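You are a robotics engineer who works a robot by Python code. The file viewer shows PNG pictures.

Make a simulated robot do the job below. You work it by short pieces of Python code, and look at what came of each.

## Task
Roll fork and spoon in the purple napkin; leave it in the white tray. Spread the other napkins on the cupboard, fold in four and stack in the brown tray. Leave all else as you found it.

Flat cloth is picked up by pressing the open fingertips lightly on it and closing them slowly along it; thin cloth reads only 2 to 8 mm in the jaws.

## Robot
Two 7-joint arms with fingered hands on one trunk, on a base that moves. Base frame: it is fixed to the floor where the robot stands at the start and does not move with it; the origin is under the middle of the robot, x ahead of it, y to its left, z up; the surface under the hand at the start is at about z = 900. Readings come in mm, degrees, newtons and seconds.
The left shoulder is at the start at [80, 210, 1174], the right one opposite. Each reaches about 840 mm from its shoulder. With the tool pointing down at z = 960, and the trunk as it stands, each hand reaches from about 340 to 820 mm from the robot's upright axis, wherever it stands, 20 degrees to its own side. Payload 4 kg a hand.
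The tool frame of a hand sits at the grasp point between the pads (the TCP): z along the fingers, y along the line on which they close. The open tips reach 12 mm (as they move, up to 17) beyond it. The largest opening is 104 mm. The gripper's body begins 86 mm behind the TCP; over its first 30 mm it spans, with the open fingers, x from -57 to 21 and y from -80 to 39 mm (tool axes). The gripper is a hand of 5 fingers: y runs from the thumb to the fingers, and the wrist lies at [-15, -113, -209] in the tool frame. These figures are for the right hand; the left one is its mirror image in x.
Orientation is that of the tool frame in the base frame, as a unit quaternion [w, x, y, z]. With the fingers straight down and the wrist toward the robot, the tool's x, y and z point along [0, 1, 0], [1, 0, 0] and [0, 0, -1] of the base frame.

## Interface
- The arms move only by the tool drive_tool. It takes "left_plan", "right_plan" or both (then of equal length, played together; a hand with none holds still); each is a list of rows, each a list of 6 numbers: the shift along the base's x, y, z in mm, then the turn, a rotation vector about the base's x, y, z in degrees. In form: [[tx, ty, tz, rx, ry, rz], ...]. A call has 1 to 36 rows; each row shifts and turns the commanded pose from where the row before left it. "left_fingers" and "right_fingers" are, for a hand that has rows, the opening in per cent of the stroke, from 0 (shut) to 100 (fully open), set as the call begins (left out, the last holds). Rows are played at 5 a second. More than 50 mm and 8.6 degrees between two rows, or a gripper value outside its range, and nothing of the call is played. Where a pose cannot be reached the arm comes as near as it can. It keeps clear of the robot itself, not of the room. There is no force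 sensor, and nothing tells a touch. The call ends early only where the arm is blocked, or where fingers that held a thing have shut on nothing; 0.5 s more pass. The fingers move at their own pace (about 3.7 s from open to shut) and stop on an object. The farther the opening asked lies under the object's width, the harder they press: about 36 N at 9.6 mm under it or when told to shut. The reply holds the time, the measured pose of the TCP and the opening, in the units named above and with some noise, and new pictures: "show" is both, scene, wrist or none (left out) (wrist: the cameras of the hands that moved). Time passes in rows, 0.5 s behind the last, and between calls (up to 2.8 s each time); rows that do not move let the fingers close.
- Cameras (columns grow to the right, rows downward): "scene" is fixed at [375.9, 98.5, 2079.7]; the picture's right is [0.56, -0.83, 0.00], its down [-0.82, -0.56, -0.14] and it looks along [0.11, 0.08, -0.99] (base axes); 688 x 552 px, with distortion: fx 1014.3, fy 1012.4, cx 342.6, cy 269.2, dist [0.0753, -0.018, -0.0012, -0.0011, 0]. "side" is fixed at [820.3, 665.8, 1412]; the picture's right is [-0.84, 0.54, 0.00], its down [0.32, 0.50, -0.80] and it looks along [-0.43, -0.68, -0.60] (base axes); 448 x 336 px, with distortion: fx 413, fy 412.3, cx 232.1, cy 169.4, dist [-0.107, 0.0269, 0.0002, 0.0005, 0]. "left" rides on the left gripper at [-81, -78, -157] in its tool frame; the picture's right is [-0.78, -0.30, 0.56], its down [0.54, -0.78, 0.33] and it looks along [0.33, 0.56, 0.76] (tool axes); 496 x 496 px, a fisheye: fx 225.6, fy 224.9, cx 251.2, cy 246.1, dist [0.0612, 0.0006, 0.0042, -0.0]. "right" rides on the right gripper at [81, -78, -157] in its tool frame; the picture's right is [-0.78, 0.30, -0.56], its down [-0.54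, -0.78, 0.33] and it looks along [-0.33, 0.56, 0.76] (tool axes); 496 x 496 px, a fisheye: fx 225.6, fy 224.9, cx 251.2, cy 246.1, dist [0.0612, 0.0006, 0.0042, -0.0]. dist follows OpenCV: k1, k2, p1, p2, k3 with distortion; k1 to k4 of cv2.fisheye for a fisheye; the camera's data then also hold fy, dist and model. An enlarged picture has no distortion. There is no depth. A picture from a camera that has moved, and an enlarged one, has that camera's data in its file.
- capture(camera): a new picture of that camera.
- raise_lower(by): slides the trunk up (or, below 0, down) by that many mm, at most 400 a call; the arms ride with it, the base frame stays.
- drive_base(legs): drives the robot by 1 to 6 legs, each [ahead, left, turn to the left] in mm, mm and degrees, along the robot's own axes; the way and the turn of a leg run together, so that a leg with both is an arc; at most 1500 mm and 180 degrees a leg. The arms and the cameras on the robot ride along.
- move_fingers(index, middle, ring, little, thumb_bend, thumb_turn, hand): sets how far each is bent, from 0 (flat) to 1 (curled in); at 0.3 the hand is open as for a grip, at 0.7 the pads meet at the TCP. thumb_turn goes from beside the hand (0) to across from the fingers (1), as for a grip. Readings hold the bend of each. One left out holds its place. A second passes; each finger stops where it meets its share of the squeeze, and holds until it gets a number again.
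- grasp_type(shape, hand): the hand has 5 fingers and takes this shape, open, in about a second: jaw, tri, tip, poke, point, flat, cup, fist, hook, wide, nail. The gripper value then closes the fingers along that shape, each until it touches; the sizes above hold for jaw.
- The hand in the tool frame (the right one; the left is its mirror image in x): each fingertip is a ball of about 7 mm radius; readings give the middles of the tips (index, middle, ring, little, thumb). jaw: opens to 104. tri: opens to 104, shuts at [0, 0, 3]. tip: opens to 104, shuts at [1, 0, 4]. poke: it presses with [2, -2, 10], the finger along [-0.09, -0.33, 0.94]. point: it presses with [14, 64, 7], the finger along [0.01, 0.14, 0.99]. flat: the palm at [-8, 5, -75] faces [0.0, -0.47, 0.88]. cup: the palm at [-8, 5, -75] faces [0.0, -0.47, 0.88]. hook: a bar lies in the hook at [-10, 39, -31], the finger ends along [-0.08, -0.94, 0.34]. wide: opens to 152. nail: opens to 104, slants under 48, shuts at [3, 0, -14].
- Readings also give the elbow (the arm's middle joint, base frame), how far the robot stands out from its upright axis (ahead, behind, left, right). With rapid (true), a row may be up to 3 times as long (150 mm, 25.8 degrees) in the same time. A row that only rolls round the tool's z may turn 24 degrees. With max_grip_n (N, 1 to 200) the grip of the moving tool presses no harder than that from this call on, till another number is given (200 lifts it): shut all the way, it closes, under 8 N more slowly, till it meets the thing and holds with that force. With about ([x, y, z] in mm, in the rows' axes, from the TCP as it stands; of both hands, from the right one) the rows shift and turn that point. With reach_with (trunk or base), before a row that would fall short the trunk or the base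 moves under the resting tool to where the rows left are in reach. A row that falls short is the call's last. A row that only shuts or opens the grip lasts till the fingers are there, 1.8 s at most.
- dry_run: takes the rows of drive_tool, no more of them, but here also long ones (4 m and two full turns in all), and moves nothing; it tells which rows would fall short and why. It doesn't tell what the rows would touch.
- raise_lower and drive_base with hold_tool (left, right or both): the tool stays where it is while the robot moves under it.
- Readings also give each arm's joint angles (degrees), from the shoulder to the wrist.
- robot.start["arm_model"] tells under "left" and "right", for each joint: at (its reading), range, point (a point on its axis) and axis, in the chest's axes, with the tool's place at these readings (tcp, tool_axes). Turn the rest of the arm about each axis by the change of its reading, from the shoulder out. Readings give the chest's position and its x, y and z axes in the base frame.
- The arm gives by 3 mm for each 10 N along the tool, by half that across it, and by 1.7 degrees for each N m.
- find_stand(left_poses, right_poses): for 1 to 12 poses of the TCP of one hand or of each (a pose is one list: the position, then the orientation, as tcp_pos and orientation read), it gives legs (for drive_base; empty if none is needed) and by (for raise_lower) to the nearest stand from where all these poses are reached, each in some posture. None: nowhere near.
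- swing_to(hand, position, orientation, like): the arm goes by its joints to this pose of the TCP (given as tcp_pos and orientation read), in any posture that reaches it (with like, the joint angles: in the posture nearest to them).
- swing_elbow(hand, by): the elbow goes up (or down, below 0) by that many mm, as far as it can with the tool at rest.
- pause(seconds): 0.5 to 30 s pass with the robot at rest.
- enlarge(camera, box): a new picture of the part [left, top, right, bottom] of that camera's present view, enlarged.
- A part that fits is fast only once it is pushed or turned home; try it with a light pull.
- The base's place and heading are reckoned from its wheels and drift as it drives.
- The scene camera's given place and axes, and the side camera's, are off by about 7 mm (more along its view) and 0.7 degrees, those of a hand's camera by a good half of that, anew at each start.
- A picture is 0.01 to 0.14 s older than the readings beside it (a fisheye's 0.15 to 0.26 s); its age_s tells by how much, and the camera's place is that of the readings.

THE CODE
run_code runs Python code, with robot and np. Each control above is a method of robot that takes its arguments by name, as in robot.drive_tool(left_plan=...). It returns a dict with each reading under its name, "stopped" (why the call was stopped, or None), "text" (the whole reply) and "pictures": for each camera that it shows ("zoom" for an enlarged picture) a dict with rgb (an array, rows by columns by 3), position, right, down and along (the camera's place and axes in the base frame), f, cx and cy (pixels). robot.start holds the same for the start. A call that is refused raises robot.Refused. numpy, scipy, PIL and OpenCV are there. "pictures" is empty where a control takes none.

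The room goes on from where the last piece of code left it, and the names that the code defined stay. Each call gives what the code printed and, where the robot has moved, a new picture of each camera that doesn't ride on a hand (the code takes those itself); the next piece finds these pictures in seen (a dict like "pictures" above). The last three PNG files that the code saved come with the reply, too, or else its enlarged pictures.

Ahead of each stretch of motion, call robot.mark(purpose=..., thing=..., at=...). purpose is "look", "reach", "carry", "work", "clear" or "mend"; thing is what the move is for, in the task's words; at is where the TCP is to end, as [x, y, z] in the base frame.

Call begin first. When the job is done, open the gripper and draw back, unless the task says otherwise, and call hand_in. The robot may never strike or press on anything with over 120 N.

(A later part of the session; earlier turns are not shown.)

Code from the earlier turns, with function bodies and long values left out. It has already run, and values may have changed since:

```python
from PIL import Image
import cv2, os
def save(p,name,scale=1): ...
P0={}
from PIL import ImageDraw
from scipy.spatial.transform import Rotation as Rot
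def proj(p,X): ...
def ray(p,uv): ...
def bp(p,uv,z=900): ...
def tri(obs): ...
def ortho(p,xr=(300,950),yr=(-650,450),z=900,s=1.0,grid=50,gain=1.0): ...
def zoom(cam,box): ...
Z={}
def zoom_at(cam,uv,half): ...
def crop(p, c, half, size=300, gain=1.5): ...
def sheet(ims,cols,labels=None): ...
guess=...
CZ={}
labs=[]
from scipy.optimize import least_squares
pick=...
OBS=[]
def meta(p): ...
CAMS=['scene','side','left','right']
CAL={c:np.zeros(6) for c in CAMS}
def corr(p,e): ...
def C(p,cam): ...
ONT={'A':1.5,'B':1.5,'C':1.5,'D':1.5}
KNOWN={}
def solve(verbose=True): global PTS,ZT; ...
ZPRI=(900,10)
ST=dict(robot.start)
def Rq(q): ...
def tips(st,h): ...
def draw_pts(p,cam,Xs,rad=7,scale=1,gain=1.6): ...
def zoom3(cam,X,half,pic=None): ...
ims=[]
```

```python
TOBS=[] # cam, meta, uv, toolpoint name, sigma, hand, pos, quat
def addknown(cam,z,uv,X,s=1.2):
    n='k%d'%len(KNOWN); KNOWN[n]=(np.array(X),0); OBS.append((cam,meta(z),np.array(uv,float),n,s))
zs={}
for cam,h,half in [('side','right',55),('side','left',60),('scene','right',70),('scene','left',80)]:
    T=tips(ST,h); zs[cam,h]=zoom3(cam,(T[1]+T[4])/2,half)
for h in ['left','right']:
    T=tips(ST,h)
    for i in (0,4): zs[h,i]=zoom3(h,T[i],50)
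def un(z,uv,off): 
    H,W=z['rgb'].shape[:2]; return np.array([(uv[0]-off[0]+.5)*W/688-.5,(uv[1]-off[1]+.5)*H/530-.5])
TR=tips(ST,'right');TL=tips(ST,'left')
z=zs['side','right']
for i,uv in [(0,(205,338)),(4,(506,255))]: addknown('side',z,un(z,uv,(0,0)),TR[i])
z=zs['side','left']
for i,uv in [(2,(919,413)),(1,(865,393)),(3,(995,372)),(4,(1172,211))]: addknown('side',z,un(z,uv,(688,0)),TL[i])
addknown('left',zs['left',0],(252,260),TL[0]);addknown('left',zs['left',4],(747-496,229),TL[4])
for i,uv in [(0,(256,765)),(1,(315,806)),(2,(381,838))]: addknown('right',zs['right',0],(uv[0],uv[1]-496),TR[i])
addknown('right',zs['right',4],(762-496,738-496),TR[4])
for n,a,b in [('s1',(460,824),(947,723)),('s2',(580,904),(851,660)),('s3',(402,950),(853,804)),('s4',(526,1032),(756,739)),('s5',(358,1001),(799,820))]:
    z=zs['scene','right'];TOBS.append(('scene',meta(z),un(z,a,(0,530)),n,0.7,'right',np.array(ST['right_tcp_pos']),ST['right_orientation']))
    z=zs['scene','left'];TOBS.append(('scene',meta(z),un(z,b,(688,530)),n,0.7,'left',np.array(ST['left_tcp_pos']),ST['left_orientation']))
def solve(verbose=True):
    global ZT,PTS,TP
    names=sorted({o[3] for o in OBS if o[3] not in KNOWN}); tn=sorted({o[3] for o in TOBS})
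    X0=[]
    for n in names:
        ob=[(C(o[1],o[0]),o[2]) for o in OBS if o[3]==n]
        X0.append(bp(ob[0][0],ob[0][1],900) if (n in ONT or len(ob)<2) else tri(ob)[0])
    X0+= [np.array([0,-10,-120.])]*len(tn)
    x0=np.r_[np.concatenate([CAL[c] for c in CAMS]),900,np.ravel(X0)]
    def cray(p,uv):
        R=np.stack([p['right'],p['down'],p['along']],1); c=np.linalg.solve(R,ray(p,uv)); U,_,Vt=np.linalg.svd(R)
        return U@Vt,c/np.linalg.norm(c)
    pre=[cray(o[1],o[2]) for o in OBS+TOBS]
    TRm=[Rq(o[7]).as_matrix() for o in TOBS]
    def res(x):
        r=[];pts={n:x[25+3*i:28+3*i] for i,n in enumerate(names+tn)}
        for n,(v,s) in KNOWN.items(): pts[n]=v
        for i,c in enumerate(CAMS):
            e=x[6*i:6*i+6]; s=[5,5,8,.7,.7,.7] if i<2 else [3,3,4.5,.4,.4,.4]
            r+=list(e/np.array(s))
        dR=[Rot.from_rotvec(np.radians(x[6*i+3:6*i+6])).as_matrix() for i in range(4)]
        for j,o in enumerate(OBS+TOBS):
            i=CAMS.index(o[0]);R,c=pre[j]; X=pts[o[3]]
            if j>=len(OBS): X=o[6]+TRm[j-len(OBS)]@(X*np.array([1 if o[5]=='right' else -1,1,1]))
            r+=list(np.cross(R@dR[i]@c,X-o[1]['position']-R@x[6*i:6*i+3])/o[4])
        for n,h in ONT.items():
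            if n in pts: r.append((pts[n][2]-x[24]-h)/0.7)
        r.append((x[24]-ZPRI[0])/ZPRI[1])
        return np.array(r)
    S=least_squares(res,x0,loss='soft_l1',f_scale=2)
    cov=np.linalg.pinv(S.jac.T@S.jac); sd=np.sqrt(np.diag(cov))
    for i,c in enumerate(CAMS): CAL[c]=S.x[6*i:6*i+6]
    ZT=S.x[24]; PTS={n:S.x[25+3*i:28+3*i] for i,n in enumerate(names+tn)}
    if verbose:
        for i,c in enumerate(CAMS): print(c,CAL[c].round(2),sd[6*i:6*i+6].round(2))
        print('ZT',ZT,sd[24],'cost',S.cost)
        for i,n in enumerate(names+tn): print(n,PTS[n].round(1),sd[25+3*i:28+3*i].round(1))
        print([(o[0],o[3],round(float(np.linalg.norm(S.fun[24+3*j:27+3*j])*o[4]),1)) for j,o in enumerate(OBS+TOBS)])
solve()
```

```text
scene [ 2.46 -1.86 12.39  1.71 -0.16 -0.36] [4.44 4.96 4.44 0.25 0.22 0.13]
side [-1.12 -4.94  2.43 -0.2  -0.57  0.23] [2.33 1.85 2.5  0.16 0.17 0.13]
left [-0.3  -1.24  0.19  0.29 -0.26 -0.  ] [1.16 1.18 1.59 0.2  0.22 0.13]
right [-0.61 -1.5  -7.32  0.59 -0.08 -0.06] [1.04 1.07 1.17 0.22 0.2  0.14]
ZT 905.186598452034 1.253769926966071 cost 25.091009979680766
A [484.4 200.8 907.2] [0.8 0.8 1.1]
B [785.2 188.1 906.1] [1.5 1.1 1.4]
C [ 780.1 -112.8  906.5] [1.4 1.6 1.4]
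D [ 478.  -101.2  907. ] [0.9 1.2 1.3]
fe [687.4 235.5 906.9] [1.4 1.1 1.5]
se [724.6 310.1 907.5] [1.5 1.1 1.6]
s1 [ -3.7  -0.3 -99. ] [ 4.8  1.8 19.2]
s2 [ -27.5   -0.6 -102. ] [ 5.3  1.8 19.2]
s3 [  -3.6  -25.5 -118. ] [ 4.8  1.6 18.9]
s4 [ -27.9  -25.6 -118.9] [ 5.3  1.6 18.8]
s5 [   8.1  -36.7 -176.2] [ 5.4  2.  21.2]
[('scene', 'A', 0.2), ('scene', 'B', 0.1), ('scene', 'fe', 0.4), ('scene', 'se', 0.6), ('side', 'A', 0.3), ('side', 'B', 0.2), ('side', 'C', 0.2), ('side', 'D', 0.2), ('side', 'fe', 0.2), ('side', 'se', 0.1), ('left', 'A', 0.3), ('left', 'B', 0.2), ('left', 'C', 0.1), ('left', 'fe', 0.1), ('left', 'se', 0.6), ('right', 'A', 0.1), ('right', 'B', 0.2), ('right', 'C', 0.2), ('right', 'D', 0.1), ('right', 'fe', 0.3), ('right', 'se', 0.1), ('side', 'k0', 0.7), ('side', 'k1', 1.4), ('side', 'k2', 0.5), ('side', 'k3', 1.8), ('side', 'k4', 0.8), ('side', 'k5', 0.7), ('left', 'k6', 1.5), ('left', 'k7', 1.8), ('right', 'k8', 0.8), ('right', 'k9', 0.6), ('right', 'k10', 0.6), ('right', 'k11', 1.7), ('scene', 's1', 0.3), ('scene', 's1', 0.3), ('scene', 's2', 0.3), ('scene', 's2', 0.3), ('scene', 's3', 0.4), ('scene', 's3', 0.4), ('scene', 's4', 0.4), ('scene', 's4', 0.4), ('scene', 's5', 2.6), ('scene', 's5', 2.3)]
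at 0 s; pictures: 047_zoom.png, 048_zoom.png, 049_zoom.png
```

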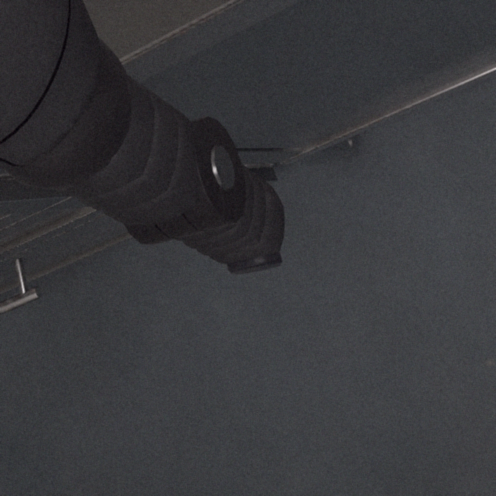

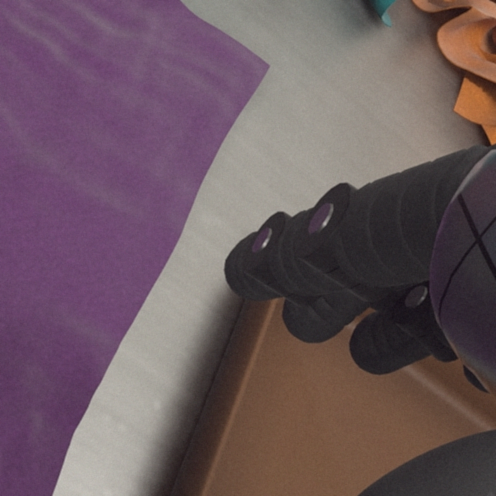

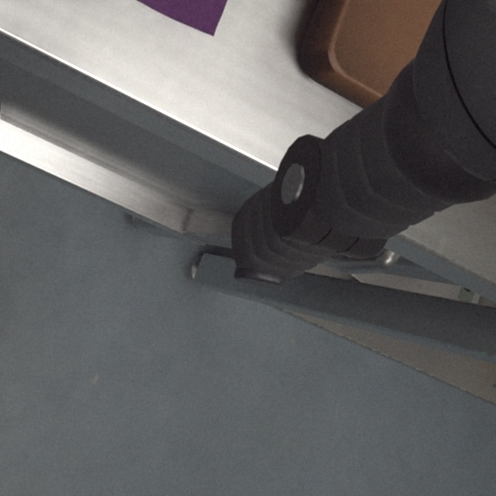

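```python
TOBS=[o for o in TOBS if o[3]!='s5']; solve(False); print(ZT,CAL)
Z['sd_f']=zoom('side',[155,190,275,280]); Z['sd_s']=zoom('side',[155,230,275,320]); Z['sd_t']=zoom('side',[0,50,190,192])
Z['r_c']=zoom('right',[20,80,140,200])
ims=[Image.fromarray(np.clip(Z[k]['rgb']*1.2,0,255).astype(np.uint8)).resize((Z[k]['rgb'].shape[1]*2,Z[k]['rgb'].shape[0]*2),Image.LANCZOS) for k in ['sd_f','sd_s']]
sheet(ims,1).save('a.png'); save(Z['sd_t'],'b.png',3); 
ortho(C(Z['sc1'],'scene'),xr=(470,760),yr=(170,400),z=ZT+5,s=4,grid=20,gain=1.5).save('c.png')
```

```text
905.078495515614 {'scene': array([-0.413, -4.004, 12.161,  1.595, -0.012, -0.362]), 'side': array([-1.126, -5.049,  2.379, -0.209, -0.573,  0.246]), 'left': array([-0.313, -1.253,  0.242,  0.296, -0.241,  0.004]), 'right': array([-0.688, -1.568, -7.369,  0.56 , -0.05 , -0.062])}
at 0 s; pictures: a.png, b.png, c.png
```

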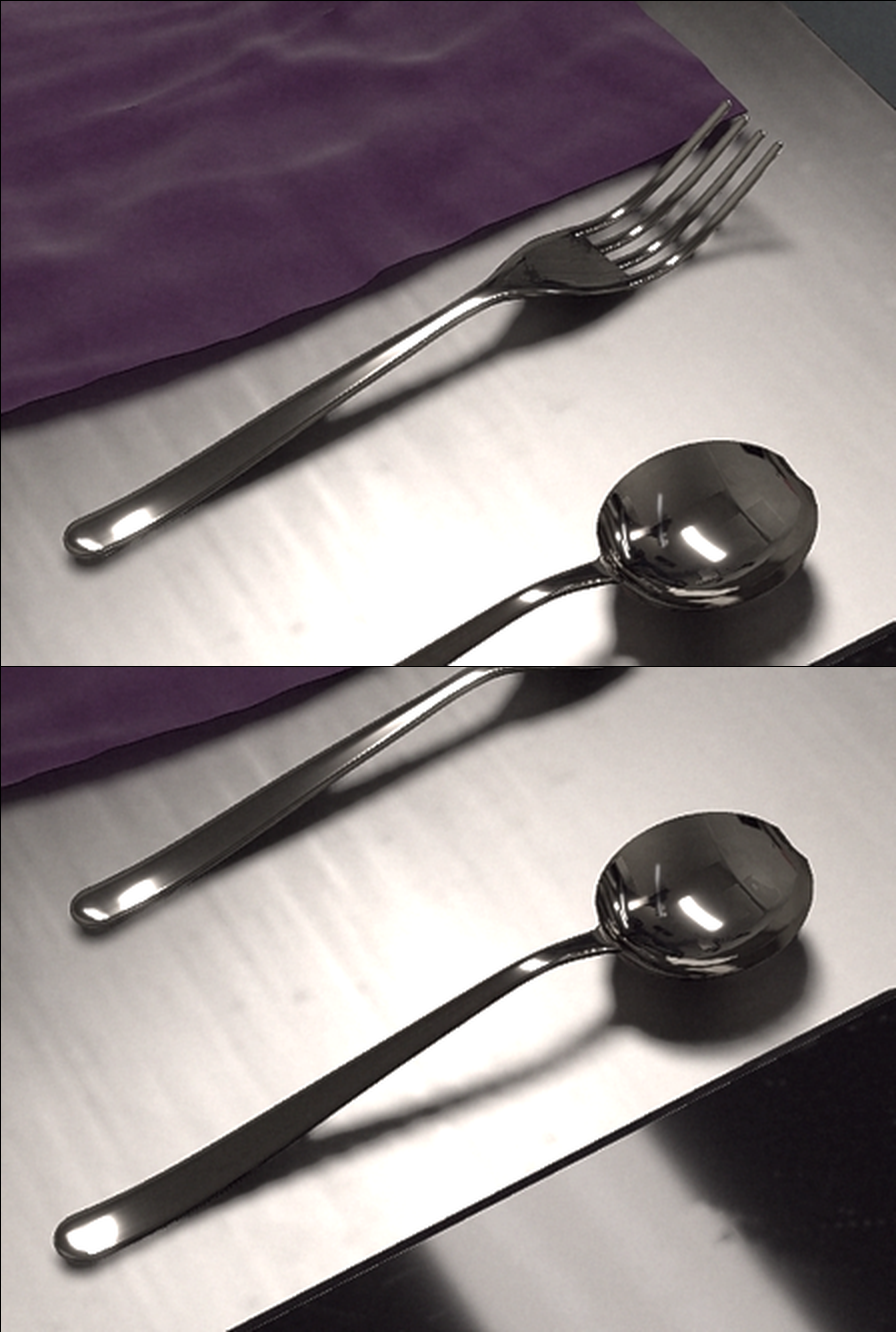

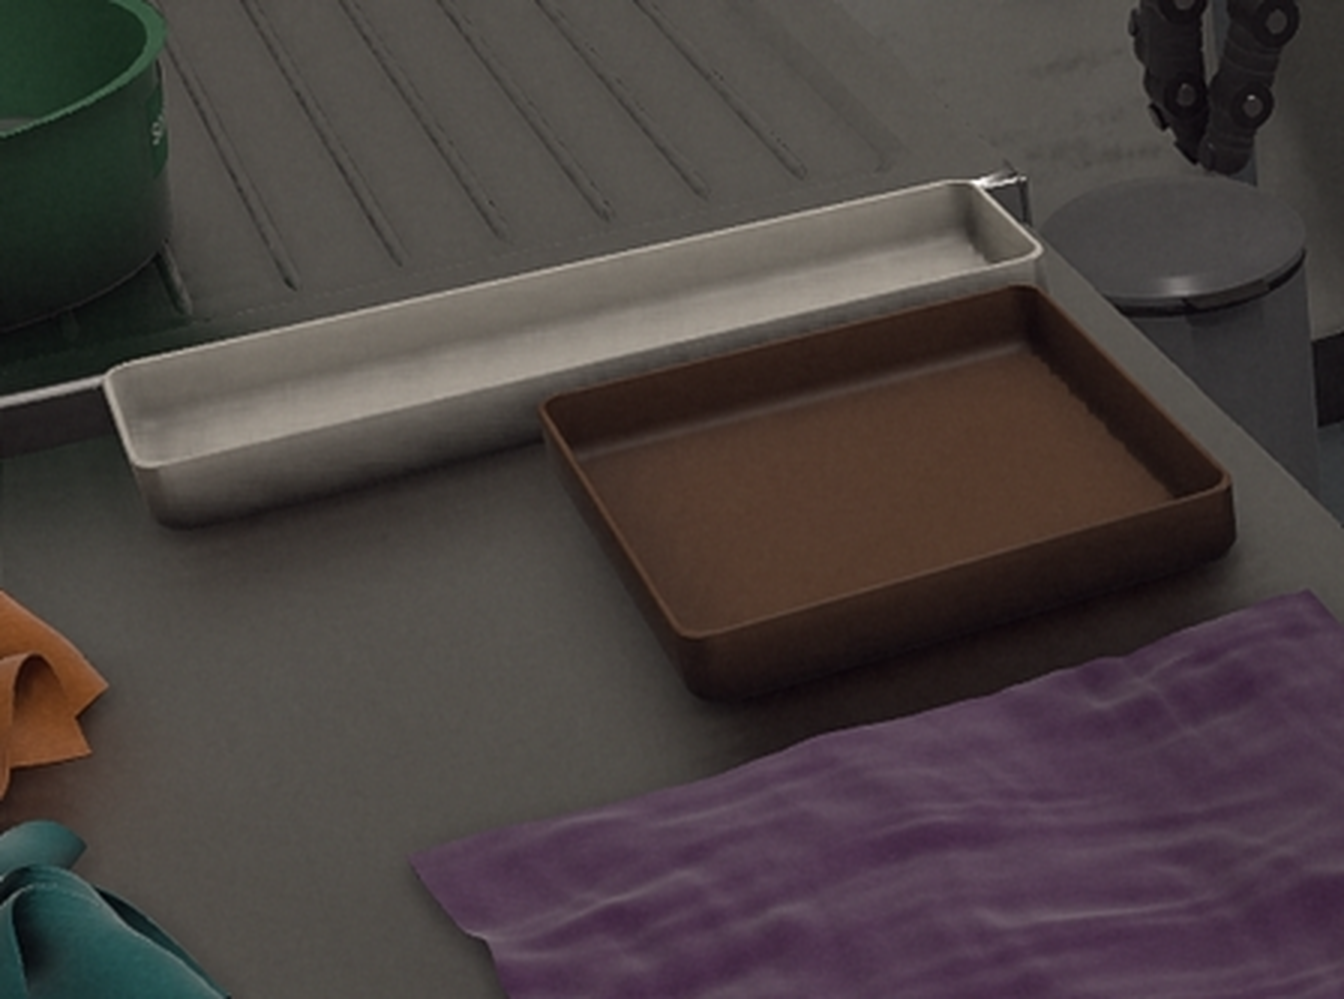

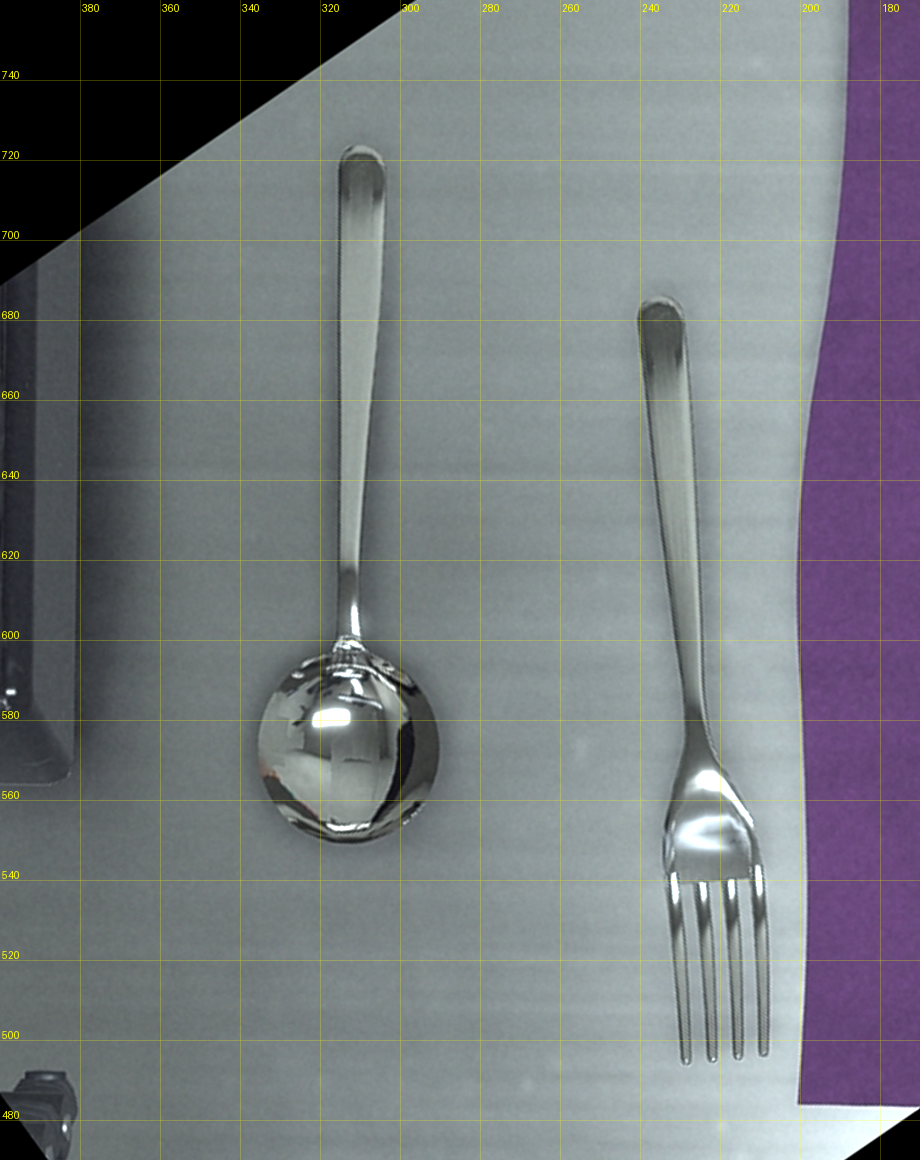

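```python
np.set_printoptions(precision=1,suppress=True)
def onvplane(p,uv,A,B):
    d=ray(p,uv);A=np.r_[A,0];B=np.r_[B,0];n=np.cross(B-A,[0,0,1]); t=((A-p['position'])@n)/(d@n); return p['position']+t*d
p=C(Z['sd_f'],'side')
for uv in [(80,540),(150,512),(250,450),(350,387),(420,336),(485,292),(545,262),(605,258),(755,120)]:
    print('fork',onvplane(p,(np.array(uv)+.5)/2-.5,(686,235),(496,219)))
p=C(Z['sd_s'],'side')
for uv in [(70,1240),(150,1205),(250,1145),(350,1080),(450,1015),(530,965),(600,942),(806,865)]:
    print('spoon',onvplane(p,(np.array([uv[0],uv[1]-666])+.5)/2-.5,(724,309.5),(550,313)))
p=C(Z['sd_t'],'side')
f=lambda uv:(np.array(uv)+.5)/3-.5
for n,uv in [('brown FL',(688,640)),('brown NL',(1232,483)),('brown NR',(1028,283)),('brown FR',(536,403)),('white FL',(140,472)),('white FR',(103,374)),('white NR',(965,178)),('white NL',(1046,252))]:
    print(n,[bp(p,f(uv),ZT+h) for h in (25,30,35)])
print('bottoms',bp(p,f((700,700)),ZT+2),bp(p,f((1235,552)),ZT+2),bp(p,f((170,528)),ZT+2))
Z['r_b']=zoom('right',[190,100,350,260]); Z['l_b']=zoom('left',[250,0,430,180])
ims=[ortho(C(Z[k],c),xr=(740,1080),yr=(-400,300),z=ZT+10,s=2,gain=1.2) for k,c in [('r_b','right'),('l_b','left')]]
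sheet(ims,1).save('a.png')
ortho(C(P0['scene'],'scene'),xr=(400,1080),yr=(-400,450),z=ZT+28,s=1.5,gain=1.3).save('b.png')
ortho(C(P0['right'],'right'),xr=(400,1100),yr=(-600,450),z=ZT+28,s=1.3,gain=1.1).save('c.png')
```

```text
fork [683.9 234.8 905.2]
fork [666.7 233.4 902.2]
fork [640.8 231.2 904.6]
fork [613.9 228.9 907.5]
fork [594.4 227.3 911.7]
fork [576.  225.7 914.6]
fork [558.8 224.3 913.9]
fork [541.2 222.8 904.6]
fork [495.4 218.9 923.8]
spoon [721.6 309.5 905.1]
spoon [704.5 309.9 903.9]
spoon [682.  310.3 907.3]
spoon [658.9 310.8 912.5]
spoon [635.2 311.3 917.7]
spoon [616.  311.7 921.3]
spoon [598.9 312.  917.9]
spoon [545.7 313.1 910.4]
brown FL [array([ 677.4, -148.6,  930.1]), array([ 678.9, -140.2,  935.1]), array([ 680.3, -131.8,  940.1])]
brown NL [array([ 483.8, -145.6,  930.1]), array([ 487.2, -137.3,  935.1]), array([ 490.7, -129. ,  940.1])]
brown NR [array([ 482.2, -337.9,  930.1]), array([ 485.6, -327.6,  935.1]), array([ 489.1, -317.3,  940.1])]
brown FR [array([ 676. , -342.5,  930.1]), array([ 677.5, -332.1,  935.1]), array([ 679. , -321.8,  940.1])]
white FL [array([ 810. , -367.2,  930.1]), array([ 810.1, -356.5,  935.1]), array([ 810.1, -345.9,  940.1])]
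white FR [array([ 809.3, -457.2,  930.1]), array([ 809.4, -445.7,  935.1]), array([ 809.5, -434.2,  940.1])]
white NR [array([ 465.1, -450.6,  930.1]), array([ 468.8, -439.1,  935.1]), array([ 472.4, -427.6,  940.1])]
white NL [array([ 464.8, -361.2,  930.1]), array([ 468.4, -350.7,  935.1]), array([ 472.1, -340.1,  940.1])]
bottoms [ 678.4 -148.3  907.1] [ 488.6 -138.2  907.1] [ 807.2 -365.1  907.1]
at 0 s; pictures: a.png, b.png, c.png
```

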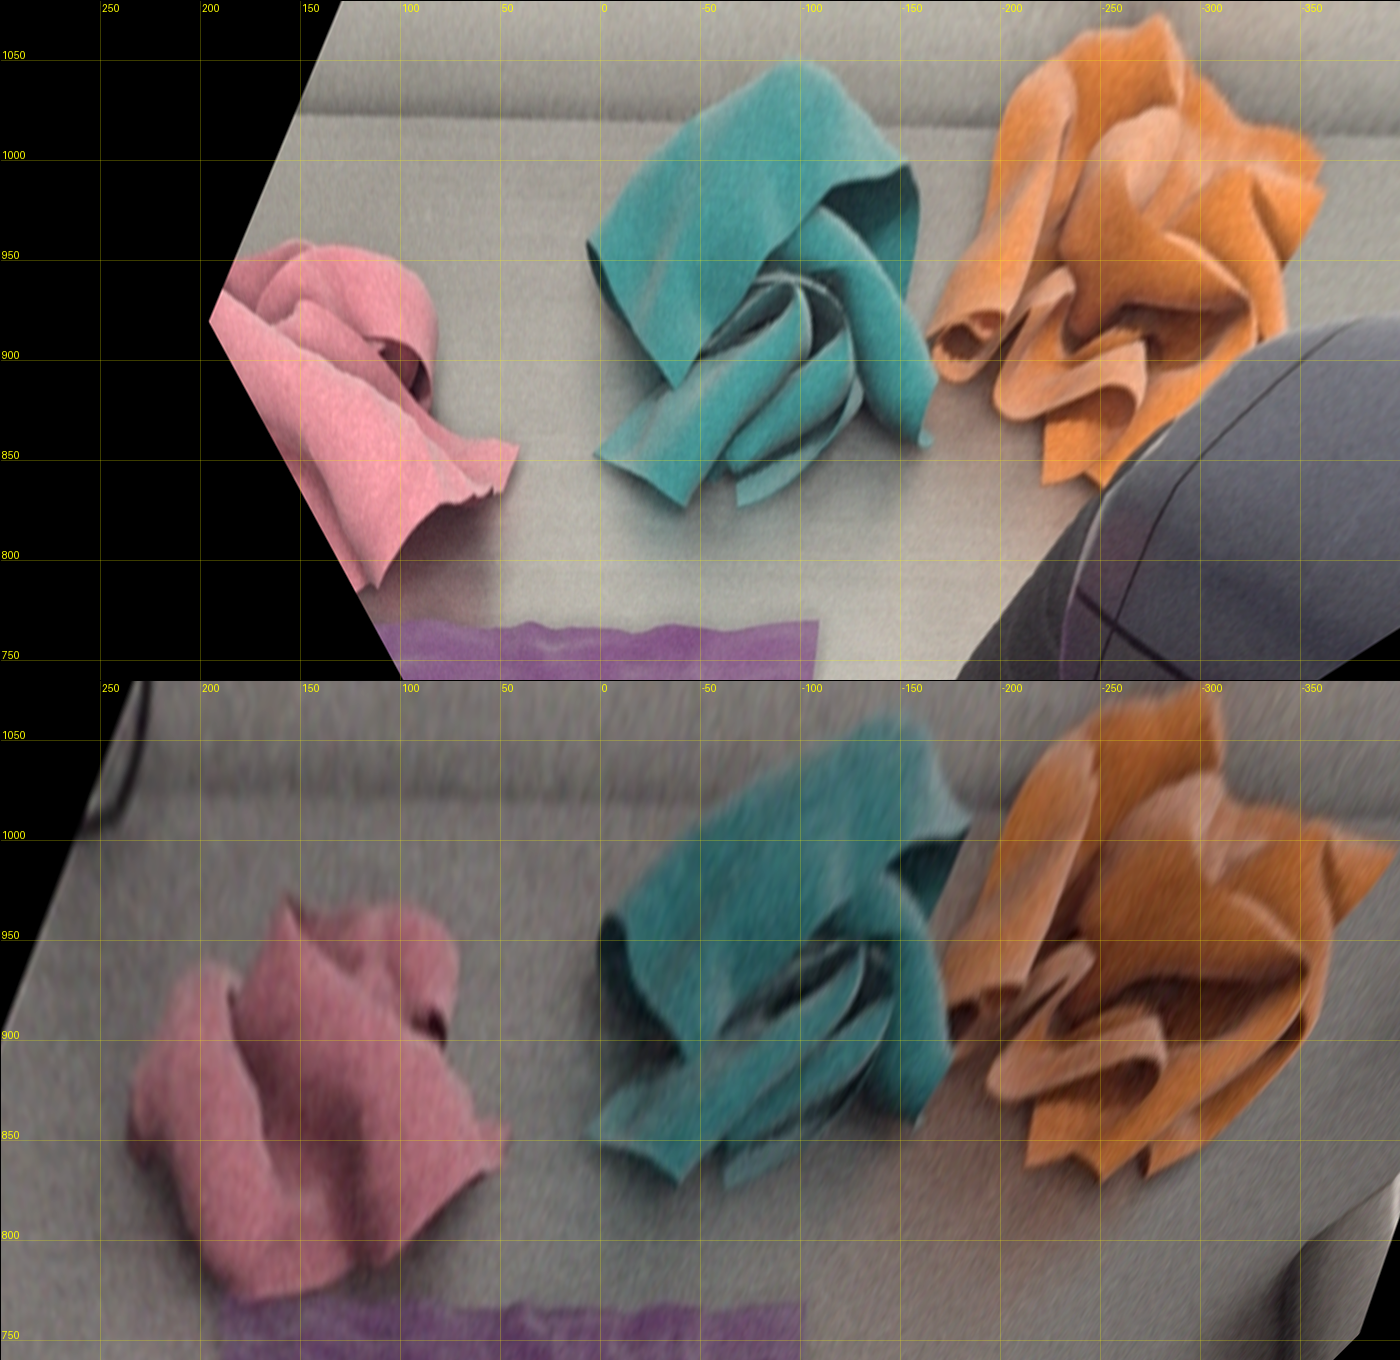

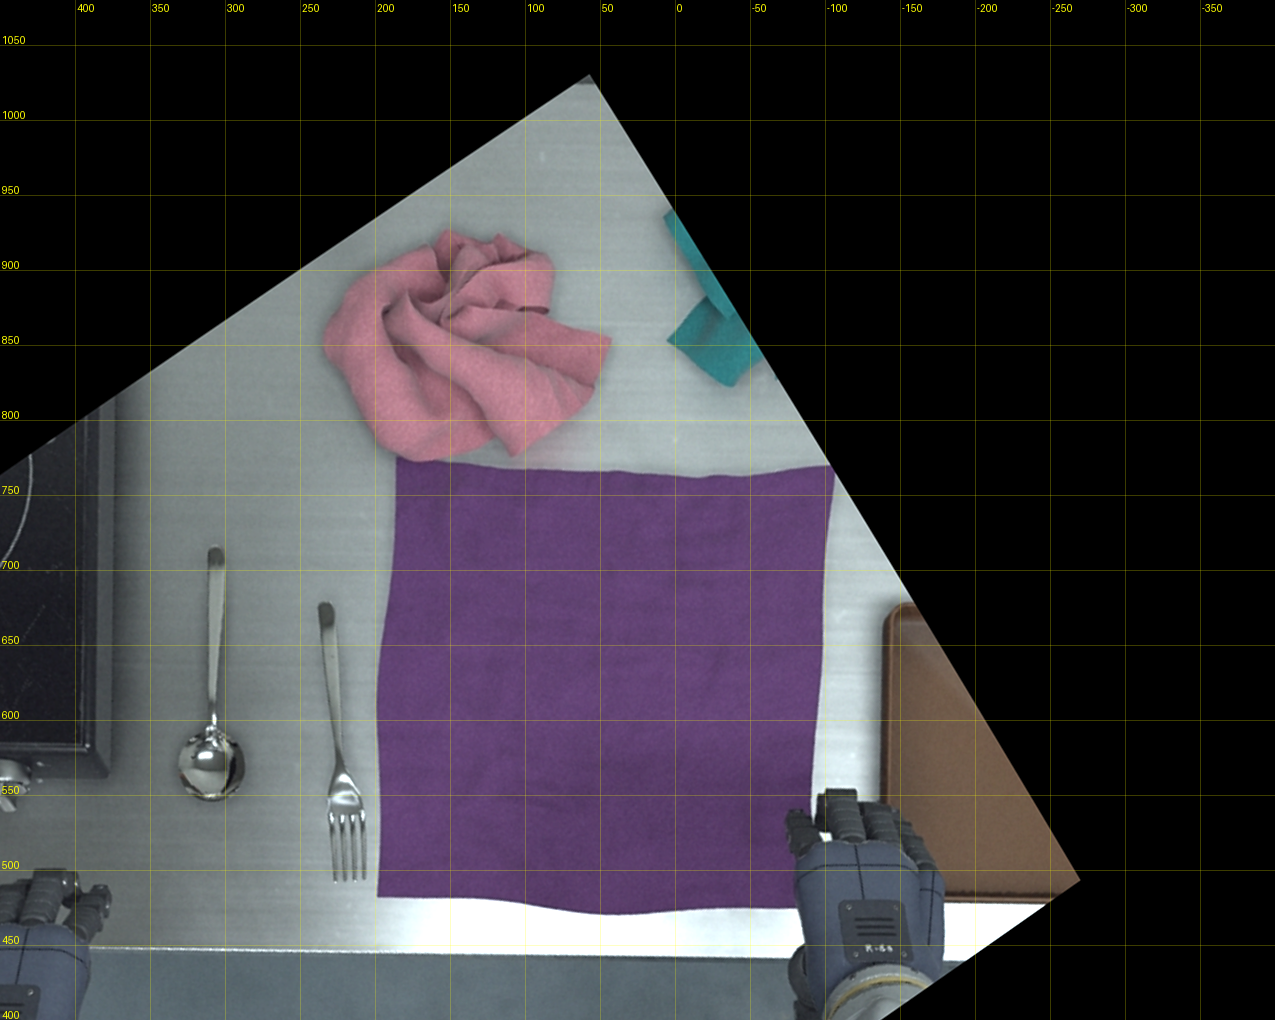

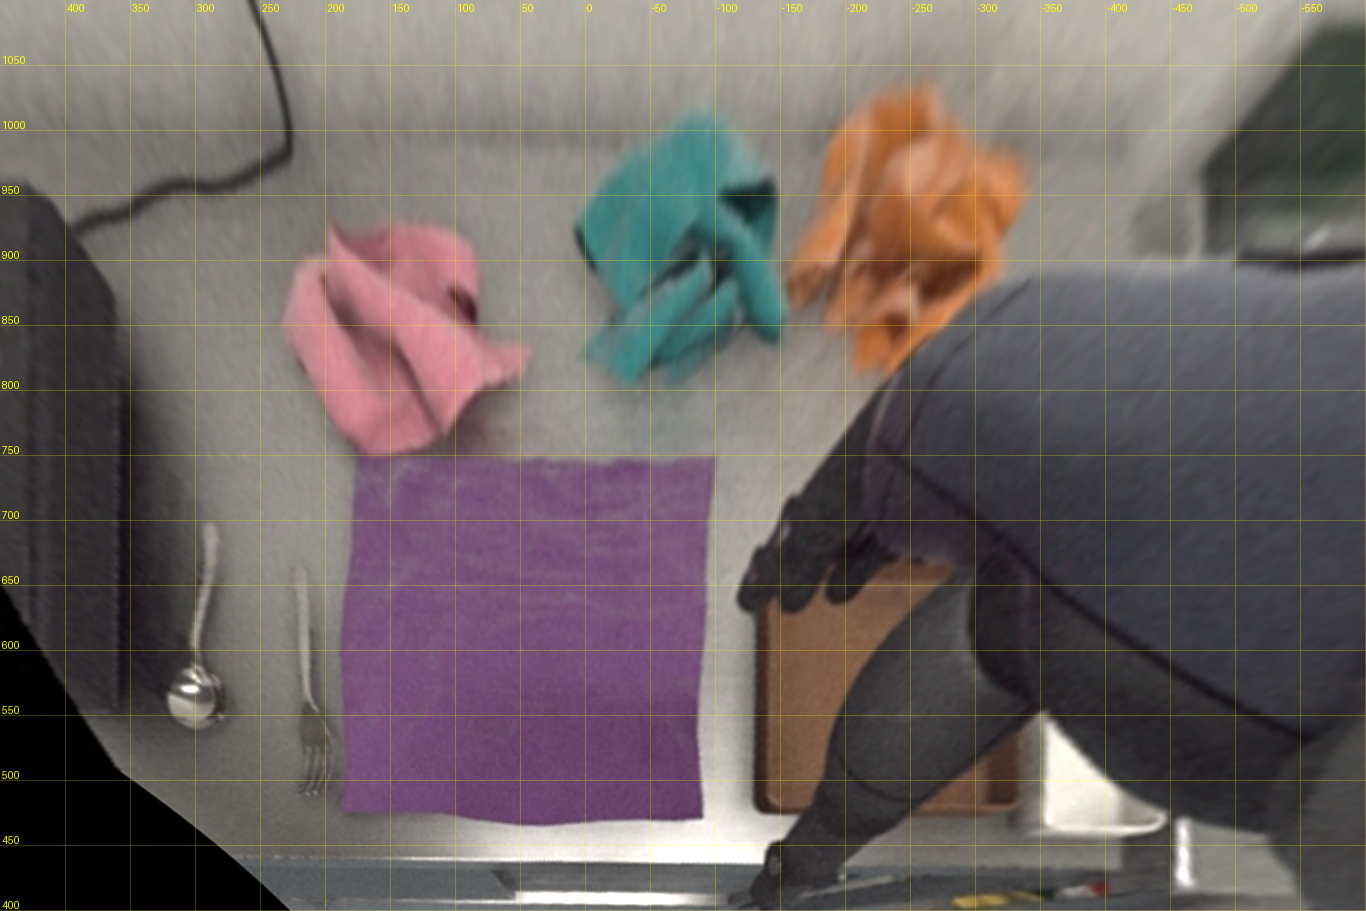

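```python
from scipy.interpolate import PchipInterpolator
R0=Rot.from_matrix(np.array([[0,1,0],[1,0,0],[0,0,-1.]]).T)
def RR(a): return Rot.from_euler('ZYX',a,degrees=True)*R0
def ang(q): return (Rq(q)*R0.inv()).as_euler('ZYX',degrees=True)
def quat(a):
    q=RR(a).as_quat(); return [q[3],q[0],q[1],q[2]]
CMD={h:np.r_[ST[h+'_tcp_pos'],ang(ST[h+'_orientation'])] for h in ('left','right')}
def mpose(h): return np.r_[ST[h+'_tcp_pos'],ang(ST[h+'_orientation'])]
def interp(p0,wps,ns):
    t=np.r_[0,np.cumsum(ns)].astype(float); P=np.array([p0]+[np.array(w,float) for w in wps])
    # pad so that the path eases in and out
    tt=np.r_[-1,t,t[-1]+1]; PP=np.vstack([P[0],P,P[-1]])
    return PchipInterpolator(tt,PP)(np.arange(0,t[-1]+1))
def torows(P):
    return [list(map(float,np.r_[P[i+1,:3]-P[i,:3],(RR(P[i+1,3:])*RR(P[i,3:]).inv()).as_rotvec(degrees=True)])) for i in range(len(P)-1)]
def plan(ns,L=None,R=None):
    kw={};ends={}
    for h,w in (('left',L),('right',R)):
        if w is None: continue
        P=interp(CMD[h],w,ns); rows=torows(P); a=np.array(rows)
        m=(np.linalg.norm(a[:,:3],axis=1).max(),np.linalg.norm(a[:,3:],axis=1).max())
        if m[0]>49.9 or m[1]>8.55: raise ValueError(f'{h} too fast {m} at {np.linalg.norm(a[:,:3],axis=1).argmax()},{np.linalg.norm(a[:,3:],axis=1).argmax()}')
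        kw[h+'_plan']=rows; ends[h]=P[-1]
    return kw,ends
def upd(r):
    for k,v in r.items():
        if k not in('pictures',): ST[k]=v
def rep(hs=('left','right')):
    for h in hs:
        print(h,'pose',mpose(h),'err',mpose(h)-CMD[h],'w',ST[h+'_gripper_width'],'bend',ST[h+'_bend'],'\n   J',ST[h+'_joint angles'],'elbow',ST[h+'_elbow'])
    print('t',ST['clock'],'stopped',ST['stopped'],'chest',ST['chest position'])
def go(ns,L=None,R=None,lf=None,rf=None,quiet=False,**extra):
    kw,ends=plan(ns,L,R)
    if lf is not None: kw['left_fingers']=lf
    if rf is not None: kw['right_fingers']=rf
    r=robot.drive_tool(**kw,**extra); upd(r)
    CMD.update(ends)
    if not quiet or r['stopped']: rep(list(ends))
    if r['stopped']:
        print(r['text'])
        for h in ends: CMD[h]=mpose(h)
        raise RuntimeError('stopped')
    return r
def dry(L=None,R=None):
    kw={}
    for h,w in (('left',L),('right',R)):
        if w is None: continue
        kw[h+'_plan']=torows(np.array([CMD[h]]+[np.array(x,float) for x in w]))
    r=robot.dry_run(**kw); print(r['text']); return r
dry(L=[[622,312,980,-91,0,0],[622,312,919,-91,0,0],[622,312,1000,-91,0,0],[555,45,1000,0,0,0],[555,45,922,0,0,0]])
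dry(L=[[490,165,1000,0,0,0],[490,165,910,0,0,0],[600,165,930,0,30,0]],R=[[490,-65,1000,0,0,0],[490,-65,910,0,0,0],[600,-65,930,0,30,0]])
dry(R=[[555,45,1000,0,0,0],[555,45,915,0,-30,0],[600,45,930,0,0,0],[620,45,930,0,30,0],[620,45,930,0,45,0],[620,45,930,0,60,0],[620,45,930,0,75,0]])
```

```text
every row is in reach
left fingertips at the last pose, as now bent (base frame): [[612.0, 38.0, 920.0], [613.0, 55.0, 919.0], [614.0, 72.0, 923.0], [611.0, 87.0, 942.0], [495.0, 44.0, 921.0]]
every row is in reach
left fingertips at the last pose, as now bent (base frame): [[648.0, 158.0, 899.0], [648.0, 175.0, 898.0], [651.0, 192.0, 901.0], [658.0, 207.0, 919.0], [547.0, 164.0, 959.0]]
right fingertips at the last pose, as now bent (base frame): [[648.0, -60.0, 899.0], [648.0, -77.0, 898.0], [650.0, -94.0, 901.0], [658.0, -109.0, 918.0], [547.0, -66.0, 958.0]]
right hand would fall short: row 5, 6, 7 (row 5: joint 4 at its end (1 is at the shoulder); short by 1.0 mm and 14.0 degrees; no clear posture reaches the last pose from here; it does with the base 300.0 mm ahead and 0.0 to the left; with reach_with the robot looks for a place from which the rows are in reach)
right fingertips at the last pose, as now bent (base frame): [[631.0, 50.0, 874.0], [630.0, 33.0, 872.0], [634.0, 16.0, 874.0], [652.0, 1.0, 880.0], [602.0, 44.0, 987.0]]
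at 0 s; pictures: scene, side
```

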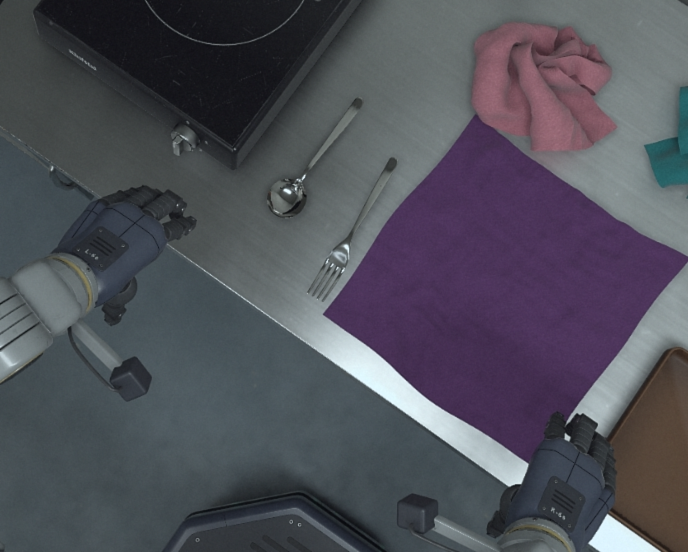

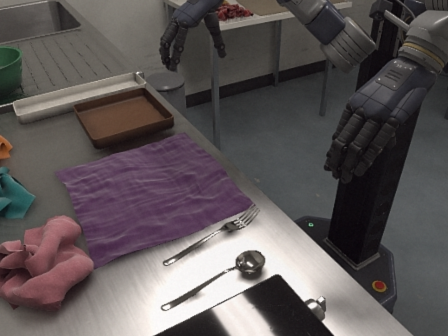

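```python
robot.mark(purpose='reach',thing='spoon',at=[622,312,919])
r=robot.grasp_type(shape='tri',hand='left'); upd(r); print(ST['left_fingertips'],ST['left_bend'])
r=go([9,4],L=[[590,318,1010,-72,0,0],[622,312,950,-91,0,0]],R=[[478,-200,1070,0,0,0],[480,-220,1060,0,0,0]],lf=28)
print(r['text'])
P1={c:robot.capture(camera=c)['pictures'][c] for c in ('left','right')}
T=tips(ST,'left')
z1=zoom('side',[170,190,330,310]); 
z2=zoom3('left',T[0]*0.5+T[4]*.5+[0,0,-15],70,P1['left'])
sheet([draw_pts(z1,'side',T,scale=2,gain=1.3).resize((800,600)),draw_pts(z2,'left',T).resize((600,600)).crop((0,0,800,600))],1).save('a.png')
save(P1['left'],'l.png',2);save(P1['right'],'r.png',2)
```

```text
[[-9.5, 57.4, 2.6], [8.6, 59.4, 3.7], [24.8, -8.5, -52.1], [36.6, -9.3, -55.2], [0.0, -59.2, 2.0]] [0.31, 0.3, 0.93, 0.92, 0.3, 0.97]
Traceback (most recent call last):
  File "code11", line 4, in <module>
    r=go([9,4],L=[[590,318,1010,-72,0,0],[622,312,950,-91,0,0]],R=[[478,-200,1070,0,0,0],[480,-220,1060,0,0,0]],lf=28)
  File "code10", line 34, in go
    kw,ends=plan(ns,L,R)
            ~~~~^^^^^^^^
  File "code10", line 23, in plan
    if m[0]>49.9 or m[1]>8.55: raise ValueError(f'{h} too fast {m} at {np.linalg.norm(a[:,:3],axis=1).argmax()},{np.linalg.norm(a[:,3:],axis=1).argmax()}')
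                               ^^^^^^^^^^^^^^^^^^^^^^^^^^^^^^^^^^^^^^^^^^^^^^^^^^^^^^^^^^^^^^^^^^^^^^^^^^^^^^^^^^^^^^^^^^^^^^^^^^^^^^^^^^^^^^^^^^^^^^^^^^^^
ValueError: left too fast (np.float64(29.61377094943594), np.float64(10.787935614939833)) at 5,5
at 1 s; pictures: scene, side
```

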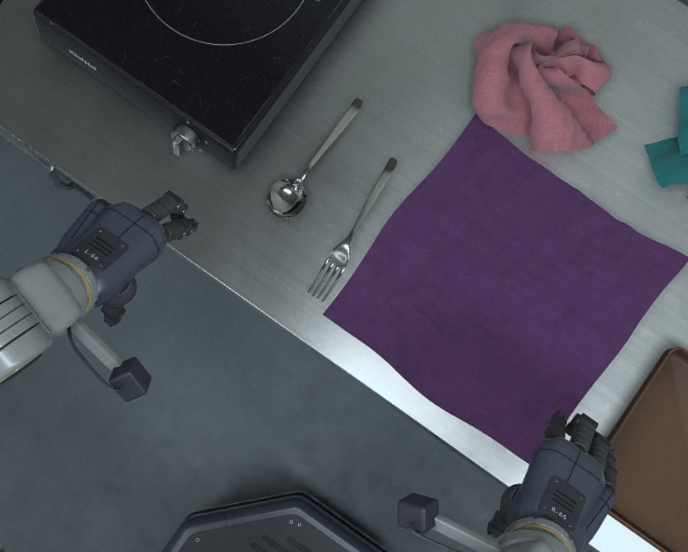

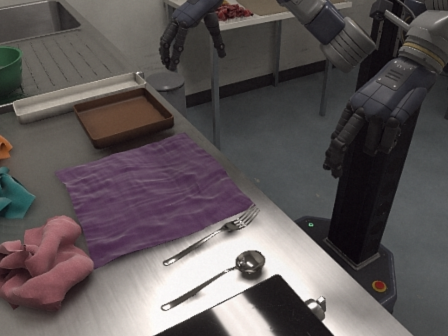

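```python
def plan(ns,L=None,R=None):
    ns=list(ns)
    for it in range(60):
        kw={};ends={};bad=None
        for h,w in (('left',L),('right',R)):
            if w is None: continue
            P=interp(CMD[h],w,ns); rows=torows(P); a=np.array(rows)
            v=np.maximum(np.linalg.norm(a[:,:3],axis=1)/48,np.linalg.norm(a[:,3:],axis=1)/8.4)
            if v.max()>1: bad=int(np.searchsorted(np.cumsum(ns),v.argmax(),side='right'))
            kw[h+'_plan']=rows; ends[h]=P[-1]
        if bad is None: break
        ns[bad]+=1
    if sum(ns)>36: raise ValueError(f'too many rows {ns}')
    return kw,ends
r=go([11,5],L=[[590,318,1010,-72,0,0],[622,312,950,-91,0,0]],R=[[478,-200,1070,0,0,0],[480,-220,1060,0,0,0]],lf=28)
print(r['text'])
P1={c:robot.capture(camera=c)['pictures'][c] for c in ('left','right')}
T=tips(ST,'left')
z1=zoom('side',[170,190,330,310]); 
z2=zoom3('left',T[0]*0.5+T[4]*.5+[0,0,-15],70,P1['left'])
sheet([draw_pts(z1,'side',T,scale=2,gain=1.3).resize((800,600)),draw_pts(z2,'left',T).resize((600,600)).crop((0,0,800,600))],1).save('a.png')
save(P1['left'],'l.png',2);save(P1['right'],'r.png',2)
```

```text
left pose [623.7 312.4 949.8 -91.1   0.1  -0. ] err [ 1.7  0.4 -0.2 -0.1  0.1 -0. ] w 28.9 bend [0.59, 0.59, 0.95, 0.96, 0.59, 1.0] 
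   J [23.5, 87.1, -56.5, 5.9, 91.7, -101.8, -105.8] elbow [348.0, 344.0, 1149.0]
right pose [ 479.2 -221.1 1060.2   -0.     0.1   -0.1] err [-0.8 -1.1  0.2 -0.   0.1 -0.1] w 103.6 bend [0.3, 0.3, 0.3, 0.3, 0.3, 0.97] 
   J [-45.8, 83.7, 62.6, 112.7, -60.9, -99.0, -55.5] elbow [274.0, 16.0, 1133.0]
t 5.4 stopped None chest [3.8, 1.2, 1174.8]
clock: 5.4
left_tcp_pos: [623.7, 312.4, 949.8]
left_orientation: [-0.001, 1.0, -0.01, 0.0]
left_gripper_width: 28.9
left_shape: tri
left_bend: [0.59, 0.59, 0.95, 0.96, 0.59, 1.0]
left_fingertips: [[-9.3, 22.9, 3.7], [8.3, 21.6, 4.1], [25.3, -6.4, -55.0], [36.3, -7.8, -61.0], [-0.3, -23.1, 3.3]]
left_joint angles: [23.5, 87.1, -56.5, 5.9, 91.7, -101.8, -105.8]
left_elbow: [348.0, 344.0, 1149.0]
right_tcp_pos: [479.2, -221.1, 1060.2]
right_orientation: [0.0, 0.707, 0.707, -0.001]
right_gripper_width: 103.6
right_shape: jaw
right_bend: [0.3, 0.3, 0.3, 0.3, 0.3, 0.97]
right_fingertips: [[6.4, 57.9, 3.5], [-10.7, 59.3, 4.1], [-27.8, 59.3, -0.4], [-43.3, 57.0, -18.7], [0.0, -59.2, 2.1]]
right_joint angles: [-45.8, 83.7, 62.6, 112.7, -60.9, -99.0, -55.5]
right_elbow: [274.0, 16.0, 1133.0]
left joints allow a turn about the tool's z of: [0.0, -220.0]
right joints allow a turn about the tool's z of: [140.0, -70.0]
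trunk travel left (down, up): [-549.0, 291.0]
robot x, y, heading: [-1.2, -2.8, 0.1]
stands out: [690.0, 270.0, 480.0, 300.0]
chest position: [3.8, 1.2, 1174.8]
chest axes: [[1.0, 0.0, -0.0032], [0.0, 1.0, -0.001], [0.0032, 0.001, 1.0]]
at 5 s; pictures: scene, side, a.png, l.png, r.png
```

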